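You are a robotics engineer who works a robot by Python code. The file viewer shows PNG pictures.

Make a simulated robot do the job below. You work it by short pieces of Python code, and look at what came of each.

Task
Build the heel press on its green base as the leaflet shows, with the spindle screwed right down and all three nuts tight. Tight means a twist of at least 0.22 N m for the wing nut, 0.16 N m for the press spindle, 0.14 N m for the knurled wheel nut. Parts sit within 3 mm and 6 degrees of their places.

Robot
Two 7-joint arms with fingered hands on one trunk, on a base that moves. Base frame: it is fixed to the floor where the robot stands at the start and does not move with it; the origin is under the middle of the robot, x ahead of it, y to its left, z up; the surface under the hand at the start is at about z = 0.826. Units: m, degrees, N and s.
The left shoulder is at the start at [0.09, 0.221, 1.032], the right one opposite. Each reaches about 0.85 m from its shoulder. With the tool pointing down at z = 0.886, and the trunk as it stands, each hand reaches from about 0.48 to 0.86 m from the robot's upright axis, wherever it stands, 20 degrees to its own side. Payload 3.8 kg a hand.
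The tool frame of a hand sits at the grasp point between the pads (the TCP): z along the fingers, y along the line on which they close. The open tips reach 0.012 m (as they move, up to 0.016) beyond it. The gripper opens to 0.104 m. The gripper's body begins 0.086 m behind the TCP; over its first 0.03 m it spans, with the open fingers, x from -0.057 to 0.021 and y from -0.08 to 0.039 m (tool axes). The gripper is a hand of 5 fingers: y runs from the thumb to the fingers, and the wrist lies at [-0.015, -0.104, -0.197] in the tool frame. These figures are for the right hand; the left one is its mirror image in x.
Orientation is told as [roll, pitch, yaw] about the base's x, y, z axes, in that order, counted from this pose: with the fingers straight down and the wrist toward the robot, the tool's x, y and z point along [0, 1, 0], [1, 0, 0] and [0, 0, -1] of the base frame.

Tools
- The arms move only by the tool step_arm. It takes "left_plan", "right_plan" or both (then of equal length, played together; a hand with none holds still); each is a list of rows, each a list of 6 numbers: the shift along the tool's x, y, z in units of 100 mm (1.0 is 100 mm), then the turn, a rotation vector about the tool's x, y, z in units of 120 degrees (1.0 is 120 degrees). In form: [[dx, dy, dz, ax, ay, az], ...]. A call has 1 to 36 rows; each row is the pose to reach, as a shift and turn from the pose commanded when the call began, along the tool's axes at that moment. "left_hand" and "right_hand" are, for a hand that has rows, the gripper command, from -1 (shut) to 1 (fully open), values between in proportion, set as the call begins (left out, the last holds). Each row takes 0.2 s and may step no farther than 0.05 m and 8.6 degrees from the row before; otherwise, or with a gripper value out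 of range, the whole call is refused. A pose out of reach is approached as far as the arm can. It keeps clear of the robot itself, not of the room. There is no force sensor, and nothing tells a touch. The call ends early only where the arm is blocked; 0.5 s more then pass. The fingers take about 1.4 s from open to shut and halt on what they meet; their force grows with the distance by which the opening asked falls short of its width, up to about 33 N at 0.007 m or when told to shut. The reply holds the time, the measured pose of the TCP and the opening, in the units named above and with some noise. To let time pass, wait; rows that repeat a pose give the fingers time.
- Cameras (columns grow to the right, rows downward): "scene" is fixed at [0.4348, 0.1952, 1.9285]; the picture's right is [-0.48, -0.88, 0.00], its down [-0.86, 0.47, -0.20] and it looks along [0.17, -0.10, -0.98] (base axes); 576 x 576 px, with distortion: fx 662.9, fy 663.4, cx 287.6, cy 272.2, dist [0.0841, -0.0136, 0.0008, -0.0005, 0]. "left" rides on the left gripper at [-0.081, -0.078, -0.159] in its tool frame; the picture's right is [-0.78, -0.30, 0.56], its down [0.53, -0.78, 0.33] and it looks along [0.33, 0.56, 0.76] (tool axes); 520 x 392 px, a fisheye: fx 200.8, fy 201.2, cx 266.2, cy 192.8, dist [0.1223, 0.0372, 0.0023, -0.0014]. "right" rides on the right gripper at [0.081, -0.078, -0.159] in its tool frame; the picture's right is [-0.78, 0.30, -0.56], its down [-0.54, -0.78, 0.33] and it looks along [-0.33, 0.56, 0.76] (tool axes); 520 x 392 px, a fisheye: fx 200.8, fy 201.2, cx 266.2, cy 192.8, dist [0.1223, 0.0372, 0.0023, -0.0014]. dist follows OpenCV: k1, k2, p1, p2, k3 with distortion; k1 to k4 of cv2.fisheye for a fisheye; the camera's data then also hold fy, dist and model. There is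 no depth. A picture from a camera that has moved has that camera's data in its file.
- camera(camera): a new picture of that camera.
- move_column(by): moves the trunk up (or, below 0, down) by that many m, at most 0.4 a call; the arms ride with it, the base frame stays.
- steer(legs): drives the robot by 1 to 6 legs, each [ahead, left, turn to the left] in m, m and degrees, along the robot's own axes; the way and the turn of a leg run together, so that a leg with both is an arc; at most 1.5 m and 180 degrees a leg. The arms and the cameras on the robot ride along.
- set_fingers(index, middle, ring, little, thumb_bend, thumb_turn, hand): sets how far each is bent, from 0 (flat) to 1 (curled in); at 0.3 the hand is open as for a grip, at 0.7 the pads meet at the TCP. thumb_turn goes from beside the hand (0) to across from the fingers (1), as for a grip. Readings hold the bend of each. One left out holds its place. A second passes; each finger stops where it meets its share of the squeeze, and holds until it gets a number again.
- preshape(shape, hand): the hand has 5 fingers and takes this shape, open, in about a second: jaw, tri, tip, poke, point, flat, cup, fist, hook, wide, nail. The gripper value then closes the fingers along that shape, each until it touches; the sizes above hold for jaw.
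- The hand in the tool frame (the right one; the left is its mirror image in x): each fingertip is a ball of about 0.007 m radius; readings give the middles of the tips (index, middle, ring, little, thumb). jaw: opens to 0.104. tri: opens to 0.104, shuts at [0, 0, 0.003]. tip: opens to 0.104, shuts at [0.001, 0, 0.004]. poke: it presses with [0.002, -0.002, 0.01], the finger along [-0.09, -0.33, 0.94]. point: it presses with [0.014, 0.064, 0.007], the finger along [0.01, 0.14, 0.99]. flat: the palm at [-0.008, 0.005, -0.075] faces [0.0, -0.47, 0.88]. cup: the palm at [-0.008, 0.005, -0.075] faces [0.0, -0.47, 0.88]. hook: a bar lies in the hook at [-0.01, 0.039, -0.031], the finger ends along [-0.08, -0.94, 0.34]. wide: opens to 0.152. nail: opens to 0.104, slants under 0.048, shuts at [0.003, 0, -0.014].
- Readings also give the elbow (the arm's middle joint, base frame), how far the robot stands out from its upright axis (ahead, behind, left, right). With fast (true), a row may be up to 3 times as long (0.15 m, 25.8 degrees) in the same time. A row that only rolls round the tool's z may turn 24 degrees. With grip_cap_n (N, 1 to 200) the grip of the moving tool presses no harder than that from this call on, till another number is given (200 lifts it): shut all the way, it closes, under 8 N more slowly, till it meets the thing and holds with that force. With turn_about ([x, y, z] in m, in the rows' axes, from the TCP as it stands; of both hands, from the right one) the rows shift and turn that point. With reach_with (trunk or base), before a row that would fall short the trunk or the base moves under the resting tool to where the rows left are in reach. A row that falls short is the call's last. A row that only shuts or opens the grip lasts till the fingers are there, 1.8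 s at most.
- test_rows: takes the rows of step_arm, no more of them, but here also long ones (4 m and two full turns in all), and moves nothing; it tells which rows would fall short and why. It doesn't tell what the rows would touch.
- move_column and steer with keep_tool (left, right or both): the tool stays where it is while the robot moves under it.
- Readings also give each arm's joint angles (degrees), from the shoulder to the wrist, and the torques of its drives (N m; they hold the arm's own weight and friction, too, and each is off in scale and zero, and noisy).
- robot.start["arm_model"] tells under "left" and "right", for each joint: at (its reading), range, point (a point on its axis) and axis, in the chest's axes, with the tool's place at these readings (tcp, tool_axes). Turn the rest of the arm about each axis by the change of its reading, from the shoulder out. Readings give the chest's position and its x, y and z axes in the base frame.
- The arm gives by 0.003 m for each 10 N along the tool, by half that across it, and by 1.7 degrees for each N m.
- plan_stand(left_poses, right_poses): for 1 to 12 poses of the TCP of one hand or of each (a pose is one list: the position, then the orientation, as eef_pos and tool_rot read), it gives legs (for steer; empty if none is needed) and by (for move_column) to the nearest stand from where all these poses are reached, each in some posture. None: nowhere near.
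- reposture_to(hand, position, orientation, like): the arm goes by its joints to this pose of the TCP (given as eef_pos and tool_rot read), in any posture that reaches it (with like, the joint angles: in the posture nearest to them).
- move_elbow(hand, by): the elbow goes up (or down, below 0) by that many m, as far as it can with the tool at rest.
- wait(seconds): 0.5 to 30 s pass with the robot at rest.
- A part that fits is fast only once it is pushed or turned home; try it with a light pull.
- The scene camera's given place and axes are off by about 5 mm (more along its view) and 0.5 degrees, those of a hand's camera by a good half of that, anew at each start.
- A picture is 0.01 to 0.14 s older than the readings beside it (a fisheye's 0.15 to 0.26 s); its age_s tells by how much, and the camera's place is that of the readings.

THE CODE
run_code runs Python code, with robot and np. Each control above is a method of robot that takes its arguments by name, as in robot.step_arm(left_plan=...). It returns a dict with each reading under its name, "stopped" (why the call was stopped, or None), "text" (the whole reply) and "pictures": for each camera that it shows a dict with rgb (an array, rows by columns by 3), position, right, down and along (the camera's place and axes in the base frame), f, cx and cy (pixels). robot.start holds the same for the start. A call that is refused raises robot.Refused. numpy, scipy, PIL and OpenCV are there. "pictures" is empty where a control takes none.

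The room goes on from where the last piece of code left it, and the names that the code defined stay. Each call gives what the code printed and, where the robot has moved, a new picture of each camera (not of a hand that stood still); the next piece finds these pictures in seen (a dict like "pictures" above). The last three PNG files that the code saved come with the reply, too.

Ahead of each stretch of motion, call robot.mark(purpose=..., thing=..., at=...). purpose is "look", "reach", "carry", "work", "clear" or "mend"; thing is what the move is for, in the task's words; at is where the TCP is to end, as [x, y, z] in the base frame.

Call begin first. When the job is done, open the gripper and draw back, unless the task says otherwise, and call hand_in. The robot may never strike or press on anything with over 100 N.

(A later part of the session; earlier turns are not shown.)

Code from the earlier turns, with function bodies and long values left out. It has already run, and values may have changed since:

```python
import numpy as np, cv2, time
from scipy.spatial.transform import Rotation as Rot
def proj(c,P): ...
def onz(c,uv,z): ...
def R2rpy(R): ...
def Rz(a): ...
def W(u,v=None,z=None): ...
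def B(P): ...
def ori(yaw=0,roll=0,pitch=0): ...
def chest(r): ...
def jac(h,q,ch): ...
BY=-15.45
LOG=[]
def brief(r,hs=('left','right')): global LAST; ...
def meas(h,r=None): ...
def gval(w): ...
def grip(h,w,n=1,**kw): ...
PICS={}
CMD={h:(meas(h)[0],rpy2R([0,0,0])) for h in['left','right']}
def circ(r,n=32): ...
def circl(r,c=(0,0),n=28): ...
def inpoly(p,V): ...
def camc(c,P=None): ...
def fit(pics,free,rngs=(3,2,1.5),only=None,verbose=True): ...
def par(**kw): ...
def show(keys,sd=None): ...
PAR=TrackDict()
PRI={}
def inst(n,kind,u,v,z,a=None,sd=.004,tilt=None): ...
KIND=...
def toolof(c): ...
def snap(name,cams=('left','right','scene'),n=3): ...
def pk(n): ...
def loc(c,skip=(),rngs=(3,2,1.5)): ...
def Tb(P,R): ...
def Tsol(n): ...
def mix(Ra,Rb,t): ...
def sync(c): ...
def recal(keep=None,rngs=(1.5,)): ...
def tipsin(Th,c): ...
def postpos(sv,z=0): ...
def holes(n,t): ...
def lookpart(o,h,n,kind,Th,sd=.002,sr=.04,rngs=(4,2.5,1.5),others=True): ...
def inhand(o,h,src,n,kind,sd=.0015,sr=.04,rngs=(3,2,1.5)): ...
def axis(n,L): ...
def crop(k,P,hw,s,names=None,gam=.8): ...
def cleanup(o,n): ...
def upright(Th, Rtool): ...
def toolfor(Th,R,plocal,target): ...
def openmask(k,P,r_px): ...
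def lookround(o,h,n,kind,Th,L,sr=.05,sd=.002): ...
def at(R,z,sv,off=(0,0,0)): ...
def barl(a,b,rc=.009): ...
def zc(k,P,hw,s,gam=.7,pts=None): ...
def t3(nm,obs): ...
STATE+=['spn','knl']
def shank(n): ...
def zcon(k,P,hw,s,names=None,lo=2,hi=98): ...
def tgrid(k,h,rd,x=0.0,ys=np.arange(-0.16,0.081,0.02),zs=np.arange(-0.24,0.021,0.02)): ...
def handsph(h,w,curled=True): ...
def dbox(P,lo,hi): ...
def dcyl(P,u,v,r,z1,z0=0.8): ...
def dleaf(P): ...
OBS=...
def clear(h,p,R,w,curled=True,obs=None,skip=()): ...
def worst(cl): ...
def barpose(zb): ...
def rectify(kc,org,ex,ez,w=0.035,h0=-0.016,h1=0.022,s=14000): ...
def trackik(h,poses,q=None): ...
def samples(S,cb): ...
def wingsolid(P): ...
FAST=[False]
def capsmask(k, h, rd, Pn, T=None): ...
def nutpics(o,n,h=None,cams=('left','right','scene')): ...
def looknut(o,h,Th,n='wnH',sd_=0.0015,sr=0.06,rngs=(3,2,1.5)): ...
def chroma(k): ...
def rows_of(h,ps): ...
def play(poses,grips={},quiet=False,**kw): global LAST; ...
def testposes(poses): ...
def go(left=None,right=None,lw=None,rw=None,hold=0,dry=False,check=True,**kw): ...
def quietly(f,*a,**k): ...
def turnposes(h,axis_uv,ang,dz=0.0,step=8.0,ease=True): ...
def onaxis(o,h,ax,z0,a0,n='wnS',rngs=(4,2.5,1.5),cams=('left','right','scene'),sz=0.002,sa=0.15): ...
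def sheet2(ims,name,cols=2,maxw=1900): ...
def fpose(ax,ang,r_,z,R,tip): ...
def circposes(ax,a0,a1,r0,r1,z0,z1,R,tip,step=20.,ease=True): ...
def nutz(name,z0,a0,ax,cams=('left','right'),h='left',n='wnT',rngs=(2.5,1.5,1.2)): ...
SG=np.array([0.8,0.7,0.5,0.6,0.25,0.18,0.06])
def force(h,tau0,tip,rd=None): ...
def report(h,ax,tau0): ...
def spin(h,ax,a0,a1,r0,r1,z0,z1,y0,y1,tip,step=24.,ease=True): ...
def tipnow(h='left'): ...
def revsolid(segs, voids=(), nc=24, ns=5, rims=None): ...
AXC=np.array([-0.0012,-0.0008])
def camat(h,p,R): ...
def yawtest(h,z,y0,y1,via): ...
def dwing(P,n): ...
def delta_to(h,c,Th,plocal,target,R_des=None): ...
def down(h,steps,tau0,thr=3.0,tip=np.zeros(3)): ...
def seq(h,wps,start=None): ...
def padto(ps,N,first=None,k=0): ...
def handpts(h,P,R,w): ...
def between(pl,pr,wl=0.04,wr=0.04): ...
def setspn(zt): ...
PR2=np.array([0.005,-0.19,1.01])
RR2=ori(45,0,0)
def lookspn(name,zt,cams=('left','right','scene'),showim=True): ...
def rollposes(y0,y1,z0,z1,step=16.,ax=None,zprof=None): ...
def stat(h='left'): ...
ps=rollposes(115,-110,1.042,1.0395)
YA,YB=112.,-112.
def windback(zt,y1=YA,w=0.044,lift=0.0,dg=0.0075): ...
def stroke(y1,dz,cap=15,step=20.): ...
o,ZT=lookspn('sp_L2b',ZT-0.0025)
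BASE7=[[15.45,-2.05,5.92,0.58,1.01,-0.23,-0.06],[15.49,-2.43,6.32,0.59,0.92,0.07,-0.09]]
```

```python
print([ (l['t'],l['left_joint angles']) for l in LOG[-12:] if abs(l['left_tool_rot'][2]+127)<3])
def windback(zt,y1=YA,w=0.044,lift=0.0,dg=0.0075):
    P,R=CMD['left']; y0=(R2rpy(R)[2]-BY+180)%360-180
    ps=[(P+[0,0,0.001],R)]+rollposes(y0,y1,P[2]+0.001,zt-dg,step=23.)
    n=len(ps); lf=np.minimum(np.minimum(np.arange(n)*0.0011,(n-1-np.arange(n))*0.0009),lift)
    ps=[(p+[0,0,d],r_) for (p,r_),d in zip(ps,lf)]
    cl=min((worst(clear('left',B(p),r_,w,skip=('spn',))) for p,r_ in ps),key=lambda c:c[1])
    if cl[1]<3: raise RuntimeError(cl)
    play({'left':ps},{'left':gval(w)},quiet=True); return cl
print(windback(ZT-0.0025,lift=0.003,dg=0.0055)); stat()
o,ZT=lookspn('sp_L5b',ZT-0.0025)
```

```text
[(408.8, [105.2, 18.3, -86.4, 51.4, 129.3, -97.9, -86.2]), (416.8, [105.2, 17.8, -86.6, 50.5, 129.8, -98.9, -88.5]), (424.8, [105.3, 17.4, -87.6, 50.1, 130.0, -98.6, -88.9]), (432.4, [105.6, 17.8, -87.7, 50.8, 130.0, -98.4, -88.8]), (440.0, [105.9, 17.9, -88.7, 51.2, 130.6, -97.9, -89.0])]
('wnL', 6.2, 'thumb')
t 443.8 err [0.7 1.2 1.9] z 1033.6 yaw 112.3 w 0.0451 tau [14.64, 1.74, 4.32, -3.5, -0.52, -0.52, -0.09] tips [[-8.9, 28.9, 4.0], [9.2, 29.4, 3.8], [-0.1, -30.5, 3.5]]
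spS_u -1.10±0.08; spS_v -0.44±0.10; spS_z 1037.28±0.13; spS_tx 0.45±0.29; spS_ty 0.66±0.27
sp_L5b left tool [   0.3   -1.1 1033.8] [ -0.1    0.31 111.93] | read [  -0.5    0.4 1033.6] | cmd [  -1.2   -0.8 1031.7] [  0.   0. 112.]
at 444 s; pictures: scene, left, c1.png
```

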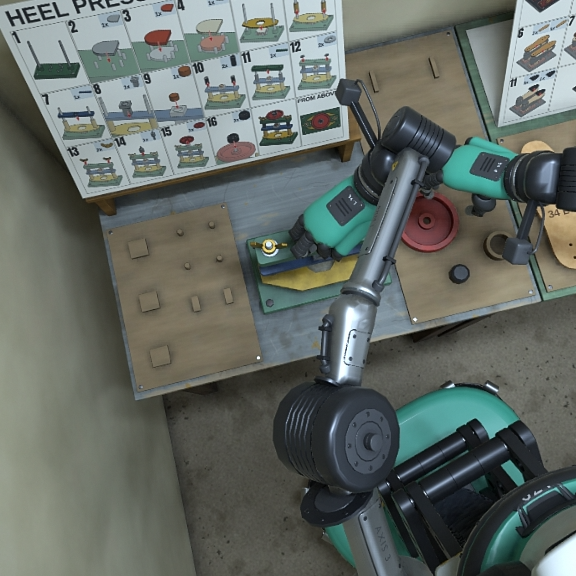

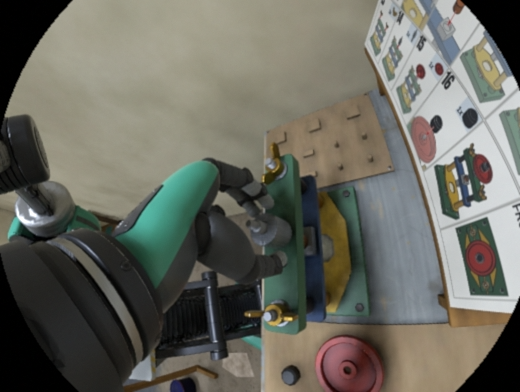

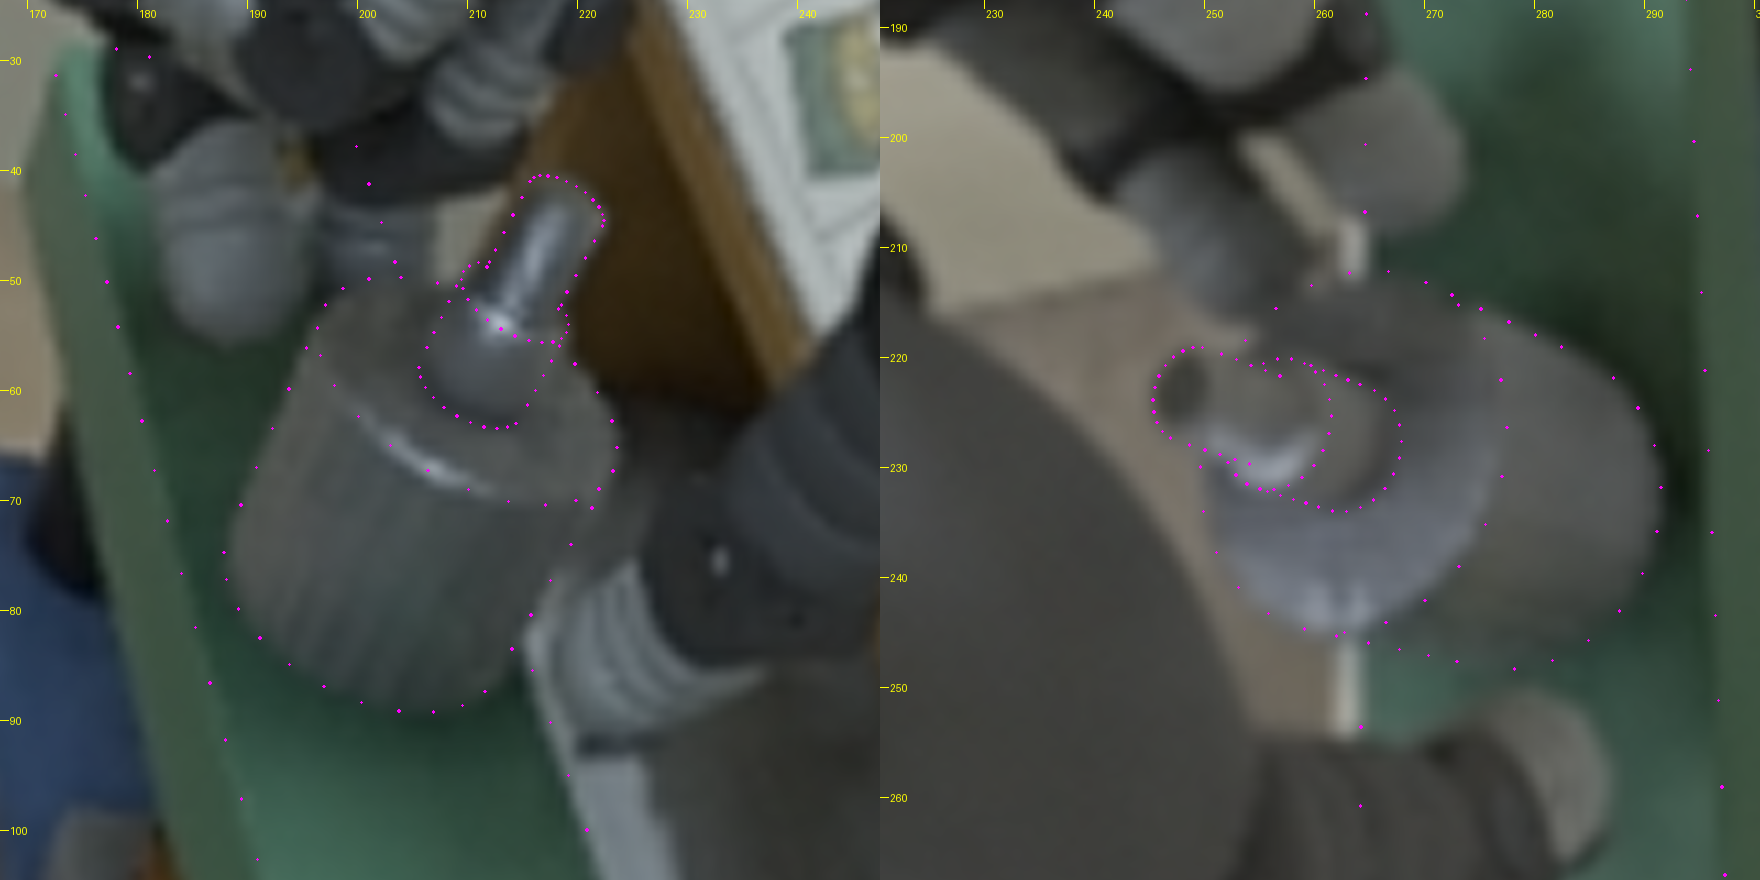

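```python
print(SG)
def wrench(h,tau,tau0,rd,tip=np.array([0,0,0.0035]),sm=0.08):
    J,P,R=jac(h,rd[h+'_joint angles'],chest(rd)); off=R@tip
    Jv=J[:3]+np.cross(J[3:].T,off).T
    A=np.c_[Jv.T@R,J[3:].T@R]   # tool axes
    sg=np.array([0.6,0.6,0.4,0.4,0.15,0.15,0.035]); pr=np.array([20,20,20,sm,sm,0.5])
    H=(A/sg[:,None]).T@(A/sg[:,None])+np.diag(1/pr**2); C=np.linalg.inv(H)
    return C@((A/sg[:,None]).T@((np.array(tau)-tau0)/sg)),np.sqrt(np.diag(C)),A
ends=[l for l in LOG if l.get('t',0)>405 and 'left_tool_rot' in l and abs(l['left_tool_rot'][2]+127)<4]
t0=np.mean([l['left_joint torques'] for l in ends[:2]],0)
for l in ends:
    w_,s_,A_=wrench('left',l['left_joint torques'],t0,l); print(l['t'],np.round(w_,3))
print(np.round(s_,3)); print(np.round(A_,3))
# J7 readings in free air with the tool upright
v=[(l['t'],l['left_joint torques'][6]) for l in LOG if 'left_tool_rot' in l and abs(l['left_tool_rot'][0])<2 and abs(l['left_tool_rot'][1])<2]
print(len(v),[x for x in v if x[0]>372][:40])
```

```text
[0.8  0.7  0.5  0.6  0.25 0.18 0.06]
408.8 [-0.683 -0.031  0.014 -0.008  0.002  0.01 ]
416.8 [ 0.683  0.005 -0.005  0.008 -0.002 -0.01 ]
424.8 [ 1.721 -1.661  0.122 -0.011 -0.001 -0.014]
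432.4 [ 1.834 -1.982  0.004 -0.034  0.007 -0.005]
440.0 [ 3.232 -2.327 -0.357 -0.013 -0.005  0.014]
[0.702 0.664 0.841 0.076 0.079 0.062]
[[ 0.098 -0.073 -0.496  0.61   0.793  0.003]
 [-0.159 -0.48  -0.022 -0.097  0.078 -0.992]
 [ 0.121  0.128 -0.311 -0.561  0.819  0.12 ]
 [-0.062  0.286  0.026  0.116 -0.066  0.991]
 [ 0.001  0.197 -0.102 -0.99   0.069  0.12 ]
 [ 0.223  0.013  0.01  -0.017  0.798 -0.602]
 [-0.037  0.012 -0.009 -0.    -0.602 -0.799]]
125 [(378.1, -0.07), (379.0, -0.02), (381.1, -0.07), (385.2, -0.09), (386.1, -0.07), (386.8, -0.06), (387.8, -0.06), (388.5, -0.06), (389.4, -0.06), (393.7, -0.07), (394.1, -0.07), (395.0, -0.06), (402.5, -0.07), (403.4, -0.03), (405.1, -0.06), (408.8, -0.06), (412.7, -0.07), (416.8, -0.09), (420.5, -0.11), (424.8, -0.15), (428.5, -0.11), (432.4, -0.17), (436.1, -0.08), (440.0, -0.23), (443.8, -0.09)]
at 444 s; pictures: none, as the robot has not moved
```

```python
def gfeat(h,q,chR):
    am=robot.start['arm_model'][h]; g=chR.T@np.array([0,0,-1.]); R=np.eye(3); Rs=[];ax=[]
    for i in range(7):
        a=np.array(am['axis'][i]); ax.append(R@a); R=R@Rot.from_rotvec(a/np.linalg.norm(a)*np.radians(q[i]-am['at'][i])).as_matrix(); Rs.append(R)
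    return [np.concatenate([np.cross(Rs[k].T,g)@ax[i] for k in range(i,7)]) for i in range(7)]
GM={}
def fitgrav(h):
    rows=[l for l in LOG if h+'_joint torques' in l and 'chest axes' in l]
    Q=np.array([l[h+'_joint angles'] for l in rows]); T=np.array([l[h+'_joint torques'] for l in rows]); S=np.zeros_like(Q)
    for n in range(1,len(Q)):
        d=Q[n]-Q[n-1]; S[n]=np.where(np.abs(d)>0.8,np.sign(d),S[n-1])
    keep=np.r_[True,np.abs(np.diff(Q,axis=0)).max(1)>1.5]
    Fs=[gfeat(h,q,chest(l)[1]) for q,l in zip(Q,rows)]; out=[]
    for i in range(7):
        X=np.array([np.r_[f[i],1,s[i]] for f,s in zip(Fs,S)])[keep]; y=T[keep,i]; w=np.ones(len(y))
        for it in range(15):
            c=np.linalg.solve((X*w[:,None]).T@X+1e-4*np.eye(X.shape[1]),(X*w[:,None]).T@y); r_=y-X@c; s=1.48*np.median(np.abs(r_)); w=1/(1+(r_/(1.5*s))**2)
        out.append(c); print(h,i+1,'n',len(y),'mad %.3f'%s,'fric %.3f'%c[-1])
    GM[h]=out
def tau_free(h,rd,sgn):
    f=gfeat(h,rd[h+'_joint angles'],chest(rd)[1]); return np.array([np.r_[f[i],1,sgn[i]]@GM[h][i] for i in range(7)])
def twist(h='left',rd=None,cw=True):
    rd=LAST if rd is None else rd
    J,P,R=jac(h,rd[h+'_joint angles'],chest(rd)); dq=np.linalg.pinv(J)@np.r_[0,0,0,0,0,-1. if cw else 1.]
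    w_,s_,A_=wrench(h,rd[h+'_joint torques'],tau_free(h,rd,np.tanh(dq/0.1)),rd); return w_
fitgrav('left'); fitgrav('right')
for l in LOG:
    if l.get('t',0)>400 and 'left_tool_rot' in l: print(l['t'],l['left_tool_rot'][2],l['left_width'],np.round(twist('left',l,cw=l['left_tool_rot'][2]<0),3))
```

```text
left 1 n 109 mad 0.401 fric -0.066
left 2 n 109 mad 0.655 fric -0.054
left 3 n 109 mad 0.251 fric 0.004
left 4 n 109 mad 0.328 fric -0.084
left 5 n 109 mad 0.077 fric -0.005
left 6 n 109 mad 0.114 fric -0.021
left 7 n 109 mad 0.039 fric -0.003
right 1 n 44 mad 0.291 fric 0.196
right 2 n 44 mad 0.345 fric -0.123
right 3 n 44 mad 0.261 fric 0.054
right 4 n 44 mad 0.195 fric -0.056
right 5 n 44 mad 0.073 fric -0.037
right 6 n 44 mad 0.084 fric -0.033
right 7 n 44 mad 0.040 fric 0.004
402.5 99.5 0.045 [-0.112  0.016  0.372  0.009  0.005 -0.006]
403.4 99.5 0.045 [-0.27   0.199  0.8    0.012  0.012 -0.058]
405.1 99.5 0.0248 [-0.05   1.048 -1.006  0.006  0.007  0.007]
408.8 -125.3 0.0242 [-1.481  1.32   0.002 -0.001  0.004  0.078]
412.7 96.7 0.0435 [-0.22   0.046 -0.82   0.022  0.017  0.001]
416.8 -127.3 0.0242 [ 0.008  1.402 -0.032  0.014 -0.001  0.054]
420.5 96.9 0.0448 [ 0.     0.105 -0.115 -0.001  0.015  0.034]
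424.8 -127.3 0.0251 [ 1.08  -0.2    0.069 -0.003  0.002  0.049]
428.5 96.7 0.0447 [ 0.57  -0.514 -0.483 -0.006  0.012  0.006]
432.4 -127.3 0.0251 [ 1.159 -0.512 -0.023 -0.025  0.009  0.059]
436.1 96.9 0.0447 [-0.174  0.013  0.395 -0.011 -0.01   0.023]
440.0 -127.5 0.0237 [ 2.548 -0.805 -0.346 -0.003 -0.002  0.078]
443.8 96.8 0.0451 [ 0.036 -0.042 -0.572  0.002 -0.007  0.033]
at 444 s; pictures: none, as the robot has not moved
```

```python
print(min((worst(clear('left',np.r_[AXC,1.029],ori(y,0,0),0.025,skip=('spn',))) for y in range(-112,113,4)),key=lambda c:c[1]))
def turn(y1,dz,step=20.,**kw):
    P,R=CMD['left']; y0=(R2rpy(R)[2]-BY+180)%360-180
    play({'left':rollposes(y0,y1,P[2],P[2]-dz,step=step)},quiet=True,**kw)
stroke(0,0.0012); stat(); w_=twist(); print(np.round(w_,3))
if w_[5]<0.15:
    turn(YB,0.0010); stat(); w_=twist(); print(np.round(w_,3))
o,ZT=lookspn('sp_L6',ZT-0.0025)
```

```text
('wnL', 6.7, 'thumb')
t 446.6 err [-0.4 -0.9  0.4] z 1030.9 yaw -0.1 w 0.024 tau [11.85, -0.93, 7.17, -4.11, -0.81, 0.15, -0.1] tips [[-9.5, 17.1, 3.8], [9.9, 18.9, 3.8], [-0.5, -21.3, 2.8]]
[ 1.548  2.041  0.209  0.038  0.011 -0.018]
t 448.6 err [ 0.4 -0.5  1. ] z 1030.5 yaw -111.3 w 0.0241 tau [15.48, -1.66, 5.78, 0.24, 0.66, 0.07, -0.24] tips [[-9.5, 17.1, 3.8], [9.3, 17.9, 2.9], [-4.2, -19.9, 3.2]]
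[ 0.348 -0.014  0.566  0.005  0.007  0.189]
spS_u -1.02±0.14; spS_v -0.96±0.25; spS_z 1034.99±0.40; spS_tx -0.13±0.39; spS_ty 0.37±0.33
sp_L6 left tool [  -1.1   -1.2 1031.2] [   0.19    0.   -111.42] | read [  -0.8   -1.3 1030.5] | cmd [  -1.2   -0.8 1029.5] [   0.    0. -112.]
at 449 s; pictures: scene, left, c1.png
```

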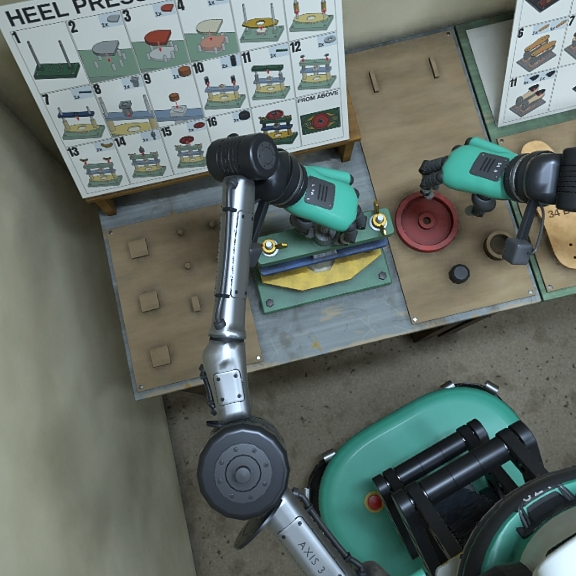

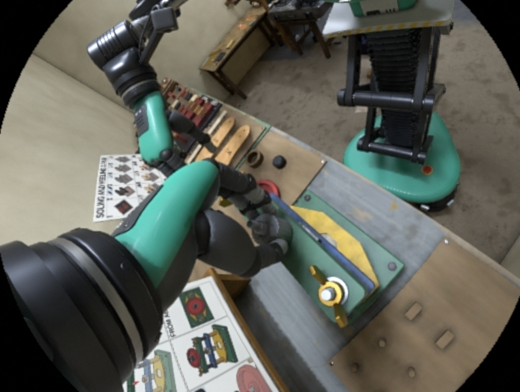

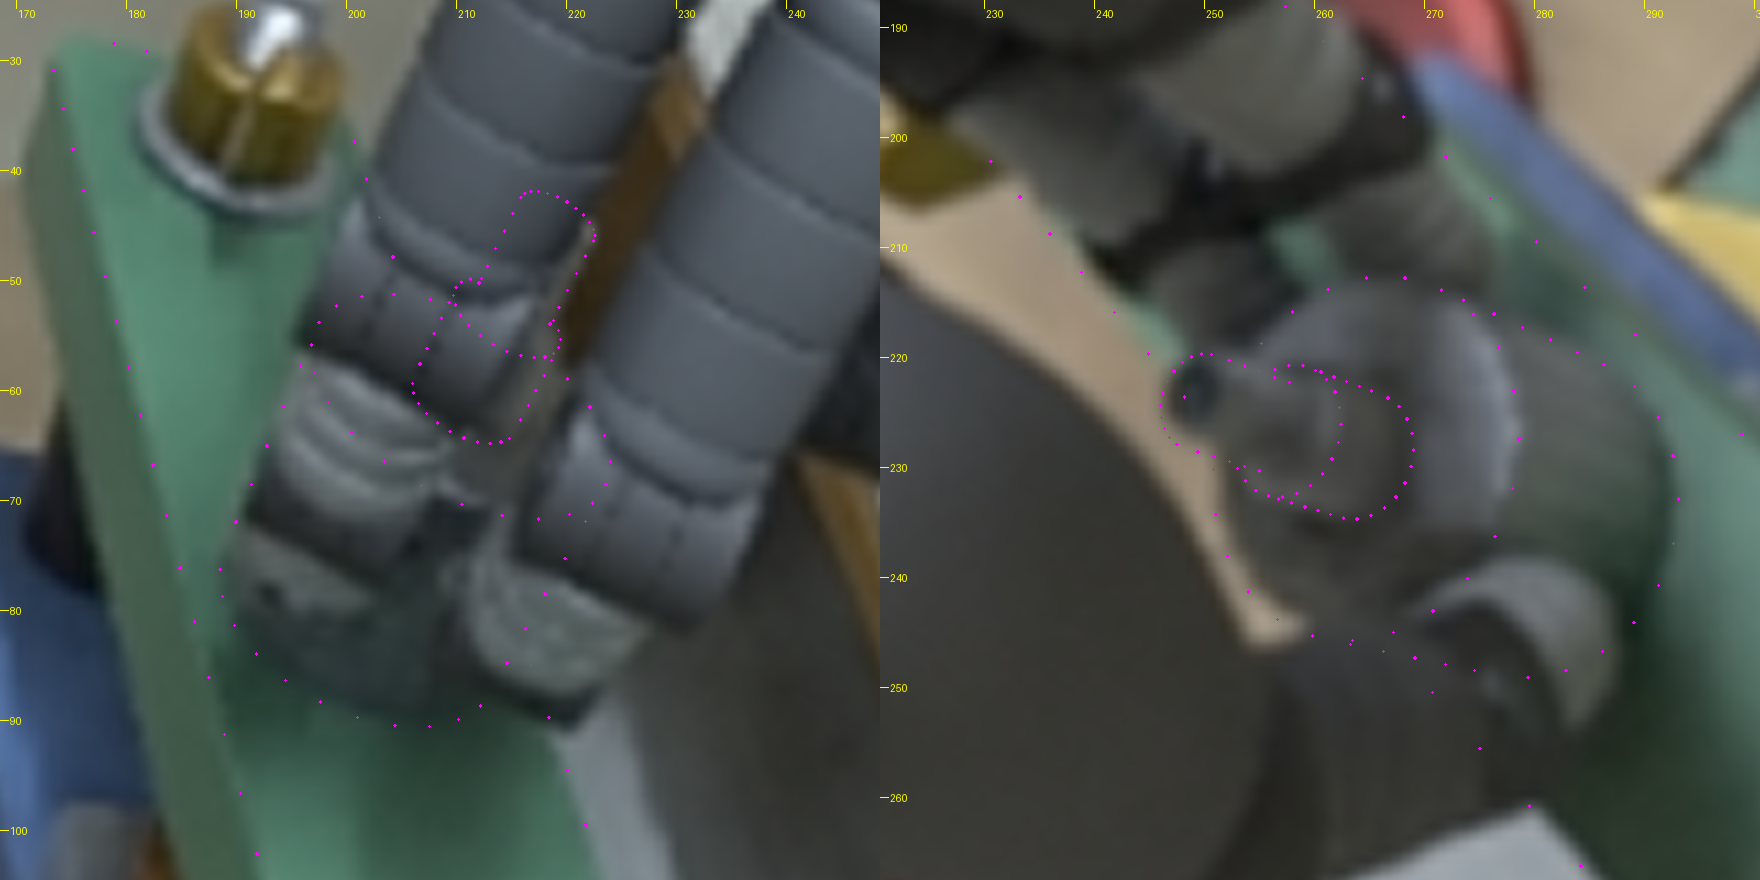

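```python
P,R=CMD['left']
ps=[(P+[0,0,0.0015],R)]+[(W(np.r_[AXC,z]),ori(y,0,0)) for y,z in[(-100,1.0325),(-82,1.0325),(-66,1.0318),(-57,1.0305)]]
print(min((worst(clear('left',B(p),r_,0.042,skip=('spn',))) for p,r_ in ps),key=lambda c:c[1]))
play({'left':ps},{'left':gval(0.042)},quiet=True); stat(); print(np.round(twist(cw=False),3))
stroke(-90,0.0002,cap=26,step=12); stat(); w_=twist(); print(np.round(w_,3))
if w_[5]<0.32:
    turn(YB,0.0002,step=12); stat(); w_=twist(); print(np.round(w_,3))
```

```text
('wnL', 4.5, 'thumb')
t 450.1 err [-0.2  0.4 -0.4] z 1030.1 yaw -57.0 w 0.0411 tau [13.1, -1.01, 8.52, -1.61, 0.35, 0.56, -0.08] tips [[-9.2, 28.5, 3.7], [8.5, 28.4, 4.3], [0.1, -29.5, 2.3]]
[ 0.196 -1.165 -1.239 -0.022 -0.027  0.012]
t 452.5 err [ 1.6 -0.6 -0.2] z 1030.1 yaw -89.5 w 0.0194 tau [14.5, -1.85, 7.16, 0.57, 1.0, -0.52, -0.2] tips [[-11.0, 16.4, 3.7], [10.9, 15.9, 3.4], [-7.5, -19.2, 3.0]]
[-3.23  -0.349 -0.381 -0.01   0.002  0.314]
t 453.6 err [-6.3  1.1  0.9] z 1031.0 yaw -111.6 w 0.0186 tau [17.43, -2.31, 7.64, -1.77, 0.3, 2.0, -0.73] tips [[-9.8, 12.9, 3.4], [10.5, 19.1, 3.5], [-7.4, -16.5, 1.2]]
[ 9.987 -3.134 -1.949 -0.003  0.002  0.336]
at 454 s; pictures: scene, left
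```

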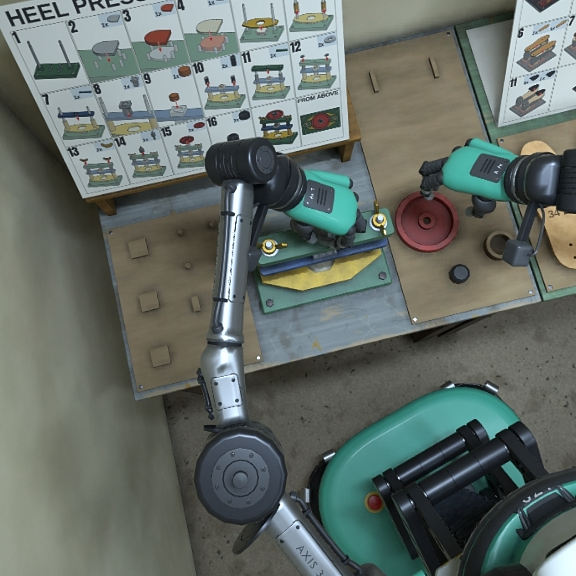

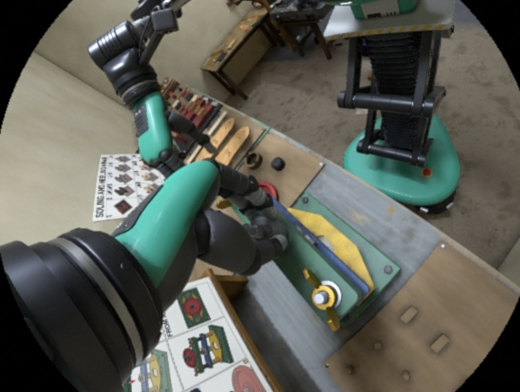

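```python
WH=np.array([0.0234,-0.195,0.835]); KN=np.array([-0.076,-0.224,0.84])
ks=[('sp_g','right'),('org_g','right'),('grn_g','right')]
ims=[crop(PICS[k],WH,62,5,names=[]) for k in ks]+[crop(PICS[k],KN,31,10,names=[]) for k in ks]
sheet2(ims,'c1.png',cols=3)
```

```text
at 454 s; pictures: c1.png
```

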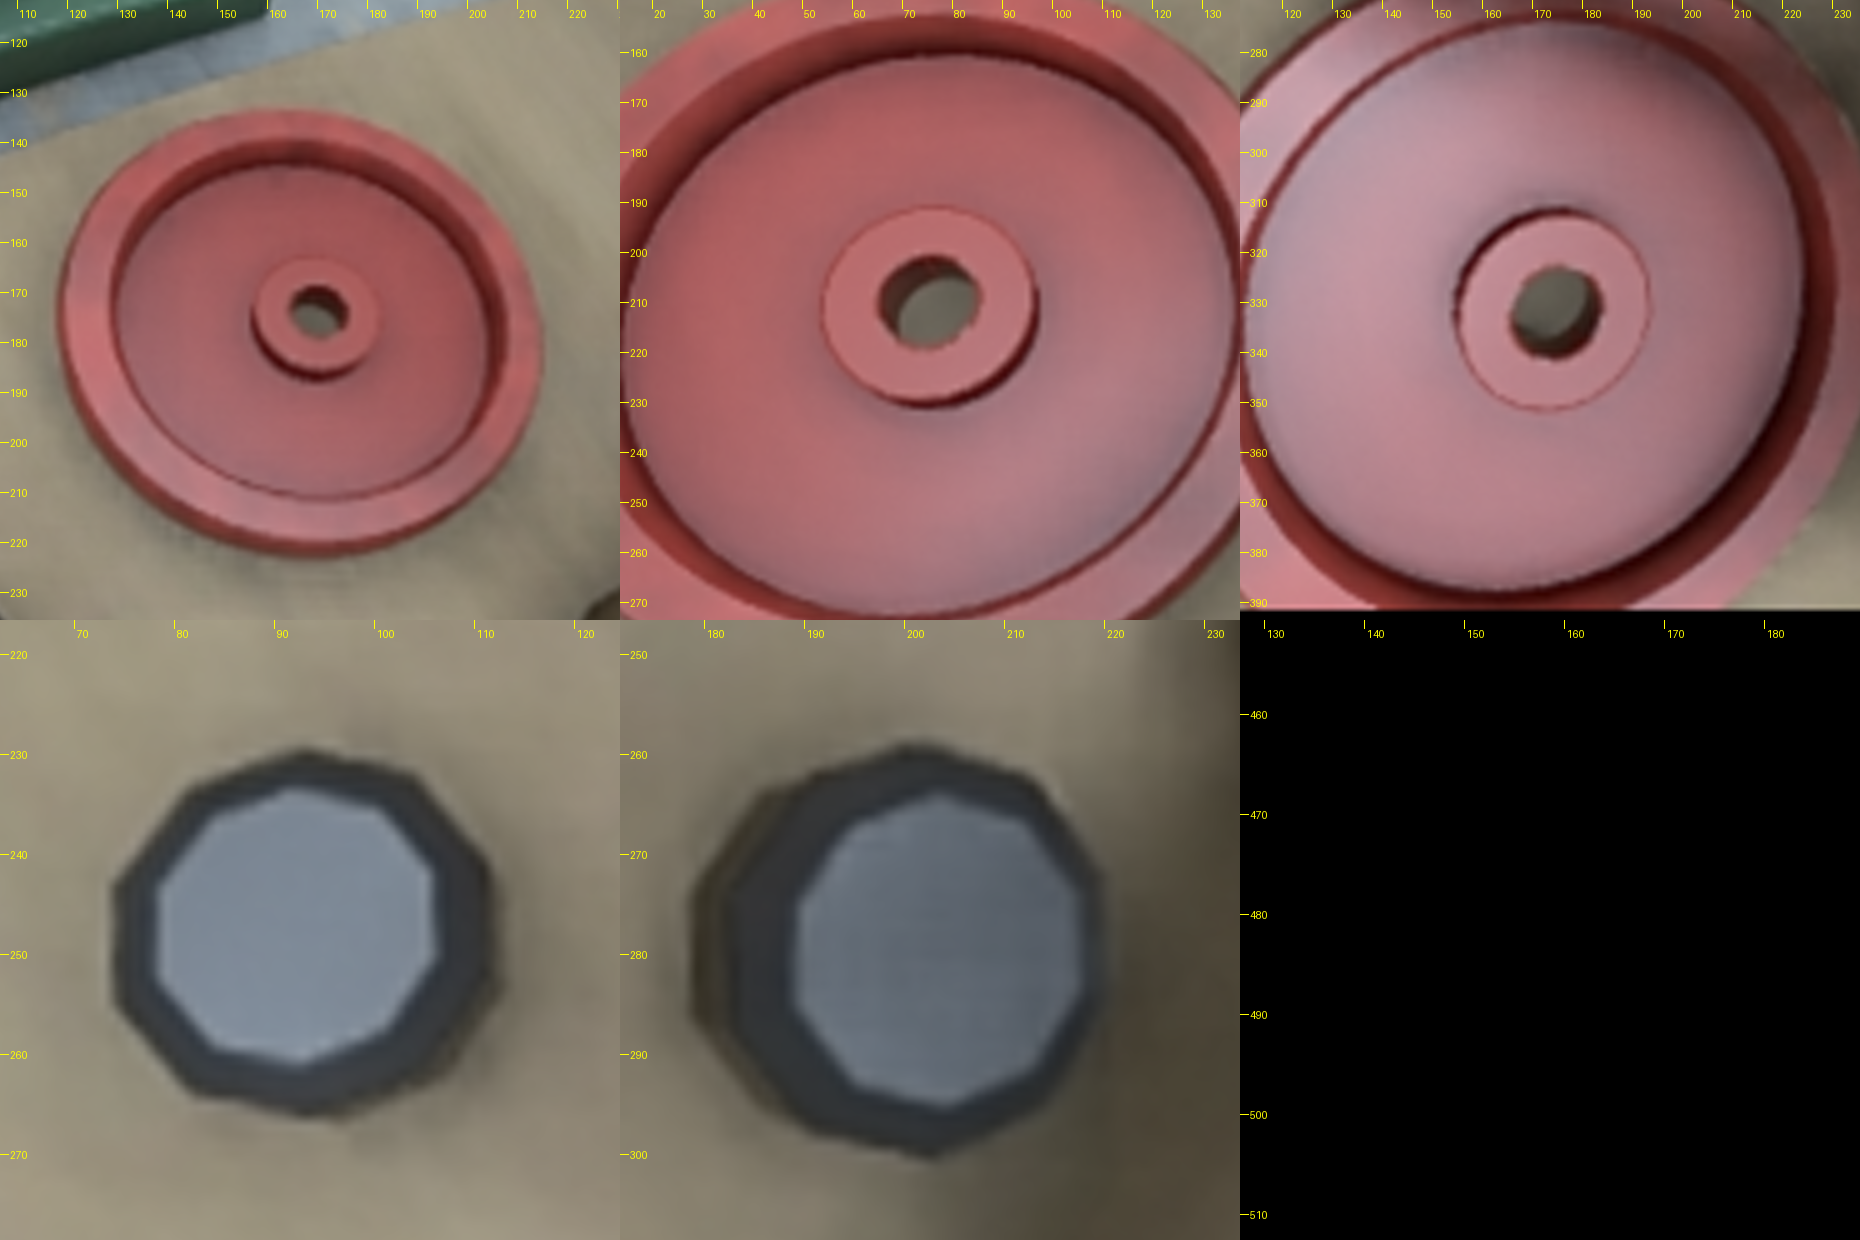

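```python
def profsolid(V,ncs,sils=(),big=None):
    V=np.array(V,float)
    def inside(Q): return inpoly(np.stack([np.hypot(Q[...,0],Q[...,1]),Q[...,2]],-1),V)
    def custom(cl):
        Ps=[];Ts=[]
        for (r,z),nc in zip(V,ncs):
            if nc: u=circ(1,nc); Ps.append(np.c_[u*r,np.full(nc,z)]); Ts.append(np.c_[-u[:,1],u[:,0],np.zeros(nc)])
        Ok=[np.ones(sum(ncs),bool)]
        d=np.hypot(*cl[:2]); a=np.arctan2(cl[1],cl[0])
        for r,z0,z1 in sils:
            b_=np.arccos(min(r/d,1))
            for sg in(1,-1): Ps.append(np.c_[np.full(3,r*np.cos(a+sg*b_)),np.full(3,r*np.sin(a+sg*b_)),z0+(z1-z0)*np.linspace(.25,.75,3)]); Ts.append(np.tile([0,0,1.],(3,1))); Ok.append(np.full(3,d>2*r and d>0.7*abs(cl[2])))
        Pp=np.vstack(Ps); T=np.vstack(Ts); ok=np.concatenate(Ok)
        dv=cl-Pp; dv/=np.linalg.norm(dv,axis=1)[:,None]
        if not FAST[0]:
            s=np.r_[np.arange(0.0007,0.02,0.0007),np.arange(0.02,0.11,0.002)]; ok&=~inside(Pp[:,None]+s[None,:,None]*dv[:,None]).any(1)
        return Pp,T,ok
    r,z0,z1=big
    return dict(z0=z0,z1=z1,out=circl(r),r=r,custom=custom)
par(VR=(0.0523,.002),VH=(0.014,.002),VI=(0.0425,.002),VD=(0.008,.003),VB=(0.013,.002),VT=(0.002,.003),VO=(0.0062,.001))
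KIND['wheel2']=lambda p:profsolid([(p['VO'],-p['VH']),(p['VR'],-p['VH']),(p['VR'],0),(p['VI'],0),(p['VI'],-p['VD']),(p['VB'],-p['VD']),(p['VB'],-p['VT']),(p['VO'],-p['VT'])],[16,48,48,40,40,20,20,16],sils=[(p['VR'],-p['VH'],0)],big=(p['VR'],-p['VH'],0))
def capsolid(p):
    R_,Rt,C,H=p['KR'],p['KT'],p['KC'],p['KH']; th=np.arange(10)*np.pi/5; U=np.c_[np.cos(th),np.sin(th)]; U2=np.roll(U,-1,0); Nn=(U+U2); Nn/=np.linalg.norm(Nn,axis=1)[:,None]; ca=np.cos(np.pi/10)
    def custom(cl):
        side=(cl[:2]@Nn.T-R_*ca)>0; nc=np.c_[Nn*C,np.full(10,(R_-Rt)*ca)]; ch=((cl-np.c_[Nn*Rt*ca,np.zeros(10)])*nc).sum(1)>0
        Ps=[];Ts=[];Ok=[]
        for r,z,ok in[(Rt,0,ch|(cl[2]>0)),(R_,-C,side!=ch),(R_,-H,side)]:
            for t in(.3,.7): Ps.append(np.c_[(U*(1-t)+U2*t)*r,np.full(10,z)]); Ts.append(np.c_[U2-U,np.zeros(10)]); Ok.append(ok)
        sil=side!=np.roll(side,1)
        for t in(.25,.5,.75): Ps.append(np.c_[U*R_,np.full(10,-C-(H-C)*t)]); Ts.append(np.tile([0,0,1.],(10,1))); Ok.append(sil&(np.hypot(*cl[:2])>0.35*abs(cl[2])))
        return np.vstack(Ps),np.vstack(Ts),np.concatenate(Ok)
    return dict(z0=-H,z1=0,out=circl(R_*0.97),r=R_*0.97,custom=custom)
par(KR=(0.0168,.002),KT=(0.013,.002),KC=(0.004,.002),KH=(0.019,.004))
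KIND['cap2']=capsolid
inst('wh2','wheel2',0.0234,-0.195,0.8384,sd=.003); inst('kn2','cap2',-0.076,-0.224,0.8434,a=0.0,sd=.003); PRI['kn2_a']=(0.,1.0)
wk=[('sp_g','right'),('org_g','right'),('grn_g','right'),('sp_L5b','right'),('sp_L5b','left'),('sp_top2','right'),('sp_h','right'),('org_h','right'),('sp_top2','left')]
wp=[PICS[k] for k in wk]
for k in wp: k['sol']=[x for x in k['sol'] if x not in('whl','wh2','kn2','knl')]+['wh2','kn2']
fr=pk('wh2')+['VR','VH','VI','VD','VB','VT','VO']
sd,M=fit(wp,fr,(3,2,1.5,1.2),only=['wh2']); show(fr,sd)
# angle of the cap nut from a corner seen in sp_g
c=PICS['sp_g','right']; q=B(onz(camc(c),(92.3,233.2),0.8434)); a0=np.arctan2(q[1]+0.224,q[0]+0.076); print(q,np.degrees(a0)); PAR['kn2_a']=a0; PRI['kn2_a']=(a0,0.2)
fr=pk('kn2')+['KR','KT','KC','KH']
kp=[k for k in wp if k['name']!='grn_g']
sd,M=fit(kp,fr,(3,2,1.5,1.2),only=['kn2']); show(fr,sd)
ims=[crop(PICS[k],WH,62,5,names=['wh2']) for k in wk[:2]+wk[3:4]]+[crop(PICS[k],KN,26,12,names=['kn2']) for k in [wk[0],wk[1],wk[-1]]]
sheet2(ims,'c1.png',cols=3)
```

```text
sp_g right 174 med|r| 0.19 [-0.73 -0.38 -1.04 -0.56 -0.63 -1.22]
org_g right 165 med|r| 0.17 [ 0.6   0.93 -0.62  0.33  0.22 -0.36]
grn_g right 149 med|r| 0.21 [-1.52  0.06  0.66 -1.5  -0.75  1.  ]
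sp_L5b right 179 med|r| 0.21 [ 2.31 -0.52 -0.92  0.05  0.42 -0.74]
sp_L5b left 140 med|r| 0.49 [ 0.73  1.2  -0.87  3.49 -0.65  4.89]
sp_top2 right 173 med|r| 0.16 [ 0.52 -0.24  0.24  1.63 -1.68  1.19]
sp_h right 171 med|r| 0.28 [ 0.27  0.67 -0.04 -1.04  0.57 -2.56]
org_h right 173 med|r| 0.19 [-0.67  1.12 -0.28 -1.06  0.91 -0.93]
sp_top2 left 68 med|r| 0.27 [-1.34  0.2  -0.17 -0.34  1.07 -0.11]
wh2_u 24.07±0.02; wh2_v -195.56±0.02; wh2_z 838.68±0.07; VR 52.05±0.03; VH 14.13±0.21; VI 43.82±0.03; VD 13.32±0.10; VB 13.31±0.03; VT 2.72±0.11; VO 6.74±0.04
[-0.0706 -0.2126  0.8434] 64.75773492110802
sp_g right 40 med|r| 0.09 [-0.73 -0.38 -1.04 -0.56 -0.63 -1.22]
org_g right 40 med|r| 0.40 [ 0.6   0.93 -0.62  0.33  0.22 -0.36]
sp_L5b right 40 med|r| 0.19 [ 2.31 -0.52 -0.92  0.05  0.42 -0.74]
sp_L5b left 42 med|r| 0.69 [ 0.73  1.2  -0.87  3.49 -0.65  4.89]
sp_top2 right 29 med|r| 0.09 [ 0.52 -0.24  0.24  1.63 -1.68  1.19]
sp_h right 40 med|r| 0.49 [ 0.27  0.67 -0.04 -1.04  0.57 -2.56]
org_h right 40 med|r| 0.24 [-0.67  1.12 -0.28 -1.06  0.91 -0.93]
sp_top2 left 38 med|r| 0.38 [-1.34  0.2  -0.17 -0.34  1.07 -0.11]
kn2_u -76.62±0.04; kn2_v -222.93±0.04; kn2_z 844.34±0.19; kn2_a 59.73±0.86; KR 16.09±0.06; KT 11.59±0.04; KC 4.61±0.37; KH 18.12±0.37
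at 454 s; pictures: c1.png
```

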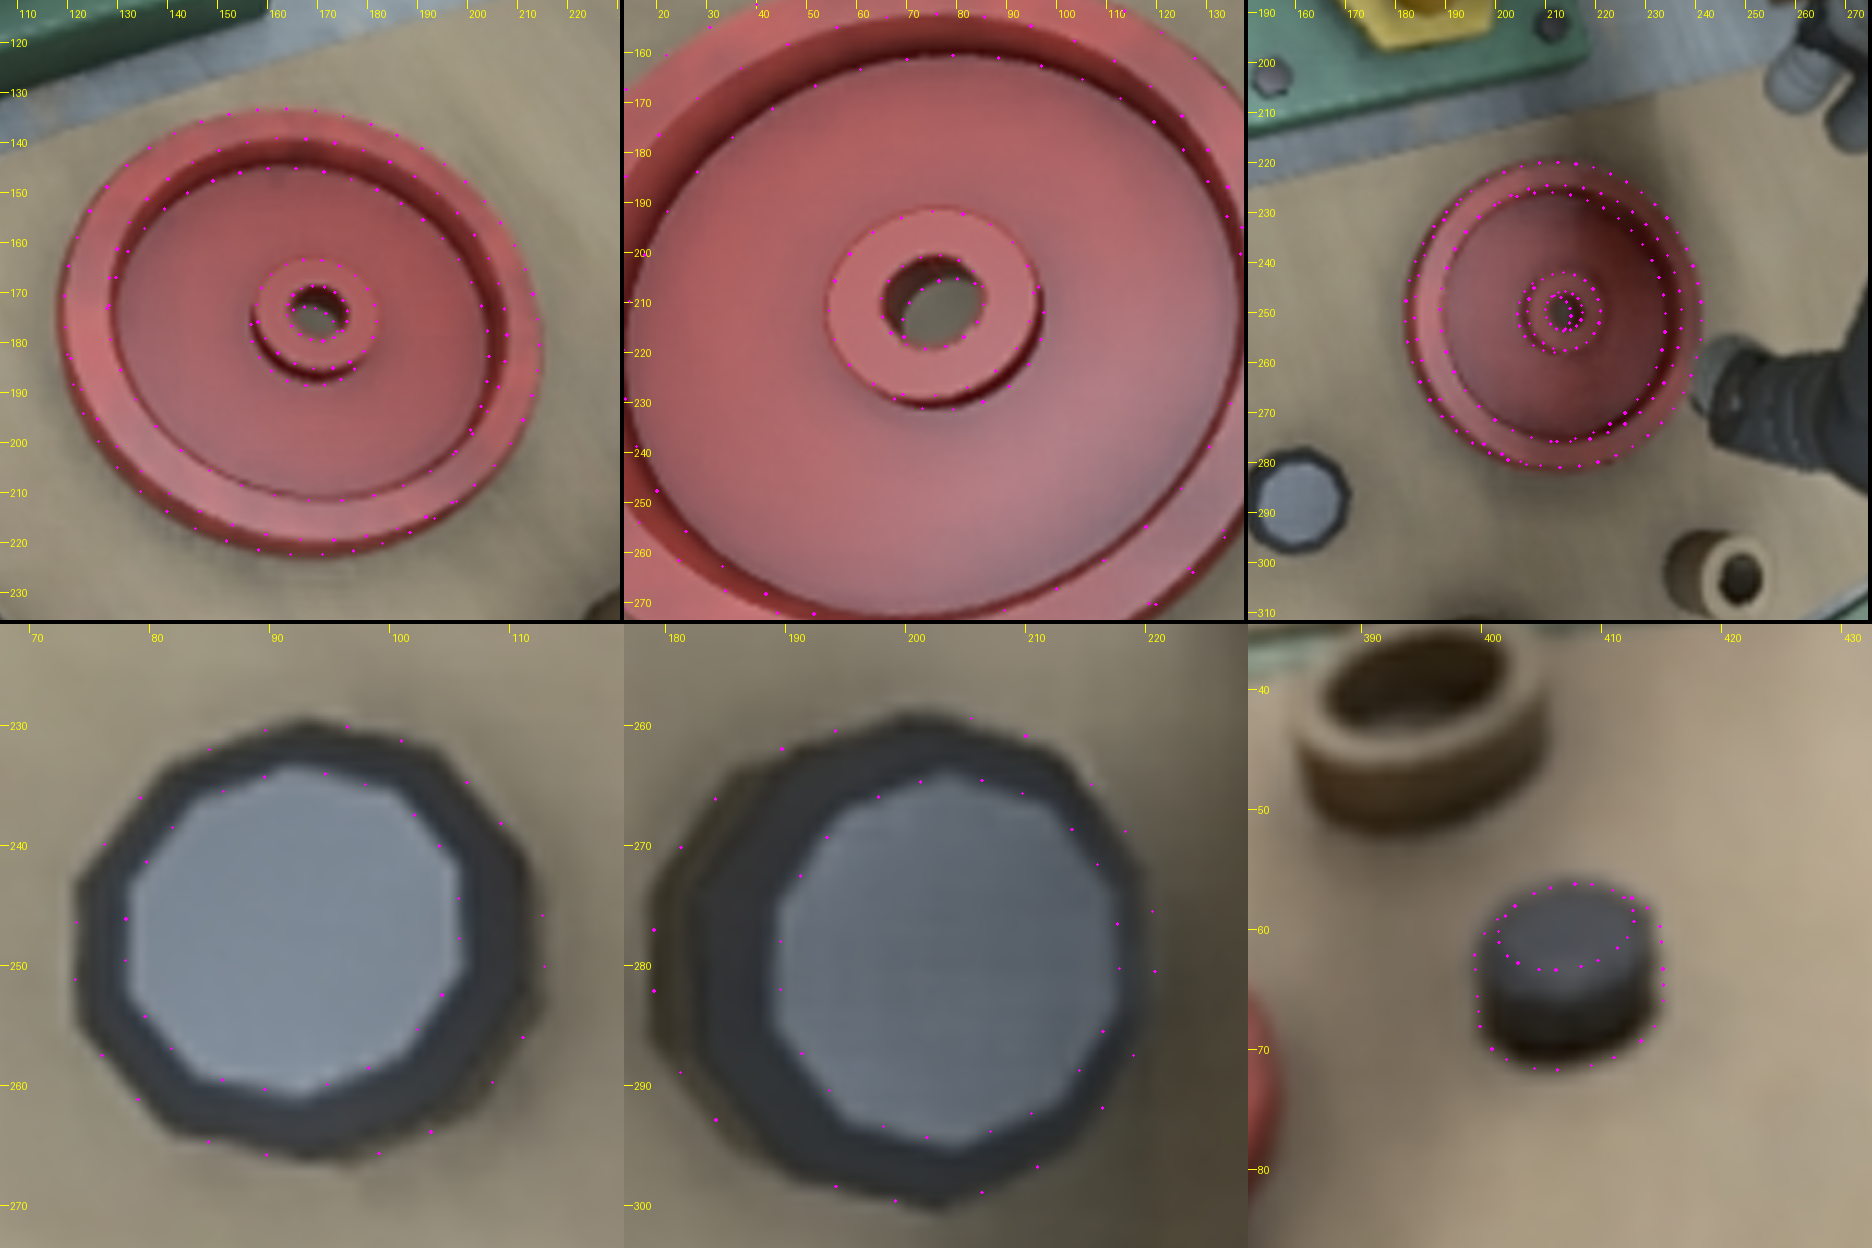

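```python
ZT=1.0349; setspn(ZT)
inst('spP','spin2',-0.0011,-0.0006,ZT,sd=.0003)
STATE[:]=[x for x in STATE if x not in('whl','spP','wh2','kn2')]+['spP','wh2','kn2']
WH=np.array([PAR['wh2_u'],PAR['wh2_v'],PAR['wh2_z']]); KN=np.array([PAR['kn2_u'],PAR['kn2_v'],PAR['kn2_z']])
OBS['cap']=lambda P:dcyl(P,KN[0],KN[1],0.0162,0.8445); OBS['ram']=lambda P:dcyl(P,-0.0456,-0.3008,0.024,0.848); OBS['tube']=lambda P:dcyl(P,0.0445,-0.301,0.016,0.86)
Rw=ori(38,0,-0.5); xoff=Rz(-BY)@Rw@np.array([0.004,0,0]); PW=np.r_[WH[:2]+xoff[:2],0.8365]
print(PW,sorted(clear('right',PW,Rw,0.122,curled=False).items(),key=lambda t:t[1][0])[:6])
print(worst(clear('right',PR2,RR2,0.16,curled=False)))
for p,e in [((0.0,0.19,1.04),(-45,0,0)),((0.01,0.19,1.05),(-50,-8,0)),((0.015,0.18,1.06),(-55,-8,0))]:
    R=ori(*e); k=camat('left',p,R)
    print(p,e,'cam',np.round(B(k['position']),3),'px',[proj(k,W(*q)).round() for q in[(0,0,1.06),(0.03,-0.04,1.08),(0,0,1.09)]],worst(clear('left',p,R,0.046)),min(between((W(np.array(p)),R),(W(np.r_[AXC,1.08]),ori(y,0,0)),0.046,0.12) for y in(0,20,40,60)),min(between((W(np.array(p)),R),(W(np.r_[AXC,1.06]),ori(y,0,0)),0.046,0.04) for y in range(-70,70,10)))
```

```text
[ 0.0216 -0.1924  0.8365] [('whl', (8.9, 'thumb')), ('cap', (11.1, 'thumb')), ('ram', (19.3, 'thumb')), ('base', (24.3, 'fing')), ('yel', (36.1, 'fing')), ('blue', (54.2, 'fing'))]
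('green', 40.0, 'fing')
(0.0, 0.19, 1.04) (-45, 0, 0) cam [-0.112  0.188  1.199] px [array([315.,  63.]), array([295.,  34.]), array([304.,  41.])] ('wnL', 49.6, 'fing') (61, 'fing', 'fing') (57, 'body', 'cam')
(0.01, 0.19, 1.05) (-50, -8, 0) cam [-0.085  0.212  1.219] px [array([319.,  81.]), array([300.,  53.]), array([313.,  61.])] ('wnL', 53.4, 'fing') (62, 'fing', 'fing') (58, 'body', 'cam')
(0.015, 0.18, 1.06) (-55, -8, 0) cam [-0.077  0.211  1.229] px [array([312.,  93.]), array([291.,  67.]), array([305.,  74.])] ('wnL', 48.0, 'fing') (51, 'fing', 'fing') (43, 'body', 'cam')
at 454 s; pictures: none, as the robot has not moved
```

```python
PL2=np.array([0.005,0.195,1.04]); RL2=ori(-47,-5,0)
pl,Rl=B(CMD['left'][0]),CMD['left'][1]
psL=seq('left',[(pl+[0,0,0.006],Rl,0.006),(pl+[0,0,0.05],mix(Rl,RL2,0.15),0.02,0.012),((0.002,0.15,1.085),mix(Rl,RL2,0.8),0.04,0.04),(PL2,RL2,0.025)])
psR=seq('right',[(np.r_[PW[:2]+[-0.002,-0.003],0.93],mix(RR2,Rw,0.7),0.025,0.03),(PW+[0,0,0.035],Rw,0.02,0.01),(PW+[0,0,0.006],Rw,0.008)])
N=max(len(psL)+1,len(psR))+2
A=padto(psL,N,(CMD['left'][0]+[0,0,0.001],Rl),1); Bq=padto(psR,N)
print(len(psL),len(psR),[worst(clear('left',B(P),R,0.046))[1] for P,R in A],[worst(clear('right',B(P),R,0.125,curled=False)) for P,R in Bq[:-2]],min(between(a,b,0.046,0.125) for a,b in zip(A,Bq)))
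ok,t=testposes({'left':A,'right':Bq}); print(t[:100])
assert ok
robot.mark(purpose="reach", thing="red wheel", at=list(W(PW)))
r=robot.preshape(shape='wide',hand='right'); brief(r,['right'])
gw=lambda w:2*w/0.152-1
# the left fingers open first, then both hands move
play({'left':[(CMD['left'][0]+[0,0,0.001],Rl)]},{'left':gval(0.046)},quiet=True)
play({'left':A[1:],'right':Bq[:-1]},{'right':gw(0.122)})
print(LAST['right_fingertips'],LAST['right_width'])
o=snap('wh_h'); loc(o['right'],skip=('wh2',)); loc(o['left'],skip=('wh2',))
sd,M=fit([o['right']],['wh2_u','wh2_v'],(3,2,1.5),only=['wh2']); show(pk('wh2'),sd)
Tw=np.linalg.inv(Tb(*toolof(o['right'])))@Tsol('wh2'); print(np.round(Tw[:3,3]*1000,1)); print([np.round((np.linalg.inv(Tw)@np.r_[t,1])[:3]*1000,1) for t in o['right']['tips']])
sheet2([crop(o['right'],WH,90,5,names=['wh2']),crop(o['left'],np.r_[AXC,1.03],45,10,names=['spP','grnP'])],'c1.png')
```

```text
13 11 [7.5, 7.5, 7.9, 13.6, 20.7, 13.9, 16.1, 34.8, 42.2, 41.8, 38.8, 39.8, 47.9, 55.4, 55.4, 55.4] [('green', 42.1, 'fing'), ('green', 43.7, 'fing'), ('green', 47.8, 'fing'), ('green', 50.8, 'fing'), ('yel', 50.4, 'fing'), ('cap', 40.9, 'thumb'), ('whl', 26.7, 'thumb'), ('whl', 20.6, 'thumb'), ('whl', 15.4, 'thumb'), ('whl', 11.7, 'thumb'), ('whl', 10.4, 'thumb'), ('whl', 10.4, 'thumb'), ('whl', 10.4, 'thumb'), ('whl', 10.4, 'thumb')] (91, 'curl', 'fing')
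every row is in reach
left fingertips at the last pose, as now bent (base frame): [[0.675, 0.205, 1.
t 454.5 stopped None
right [ 0.0041 -0.19    1.0109] [-0.4   0.1  44.95] w 0.149 q [ 114.   59.  -98.  117.  -99.   60. -147.] el [-0.18 -0.58  1.19]
t 459.4 stopped None
left [0.004  0.194  1.0409] [ -4.9   -0.3  -46.75] w 0.0456 q [109.  47. -93.  64. 124. -74. -46.] el [-0.37  0.27  1.19]
right [ 0.0233 -0.194   0.8427] [-0.1  -0.6  38.15] w 0.1218 q [  97.   55. -108.  112. -128.   45. -128.] el [-0.17 -0.56  1.14]
  err mm [-1.  -1.   0.9] deg [-0.15 -0.28  0.25]
  err mm [ 1.6 -1.6  0.2] deg [-0.02 -0.14  0.15]
[[0.0059, 0.0666, -0.0018], [-0.0111, 0.0686, -0.0018], [-0.0269, 0.0684, -0.0049], [-0.0427, 0.0633, -0.0234], [-0.0001, -0.0676, -0.0037]] 0.1218
wh_h right 261 med|r| 0.21 [-1.25 -1.39 -0.52 -0.55  0.97 -1.67]
wh_h right tool [  22.8 -192.6  842.5] [-0.2  -0.67 38.17] | read [  23.3 -194.   842.7] | cmd [  21.6 -192.4  842.5] [ 0.  -0.5 38. ]
wh_h left 474 med|r| 0.22 [ 0.92 -0.7  -0.03 -2.36  2.22 -0.08]
wh_h left tool [   4.6  194.6 1040.1] [ -5.07  -0.27 -46.76] | read [   4.   194.  1040.9] | cmd [   5.  195. 1040.] [ -5.   0. -47.]
wh_h right 107 med|r| 0.30 [-1.25 -1.39 -0.52 -0.55  0.97 -1.67]
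wh2_u 24.12±0.07; wh2_v -195.50±0.08; wh2_z 838.68
[-3.1 -0.8  3.8]
[array([47.4, 48.7,  6.3]), array([59.4, 36.6,  6.4]), array([69. , 24. ,  9.6]), array([74.5,  8.4, 28.1]), array([-54.5, -38.9,   6.7])]
at 459 s; pictures: scene, right, left, c1.png
```

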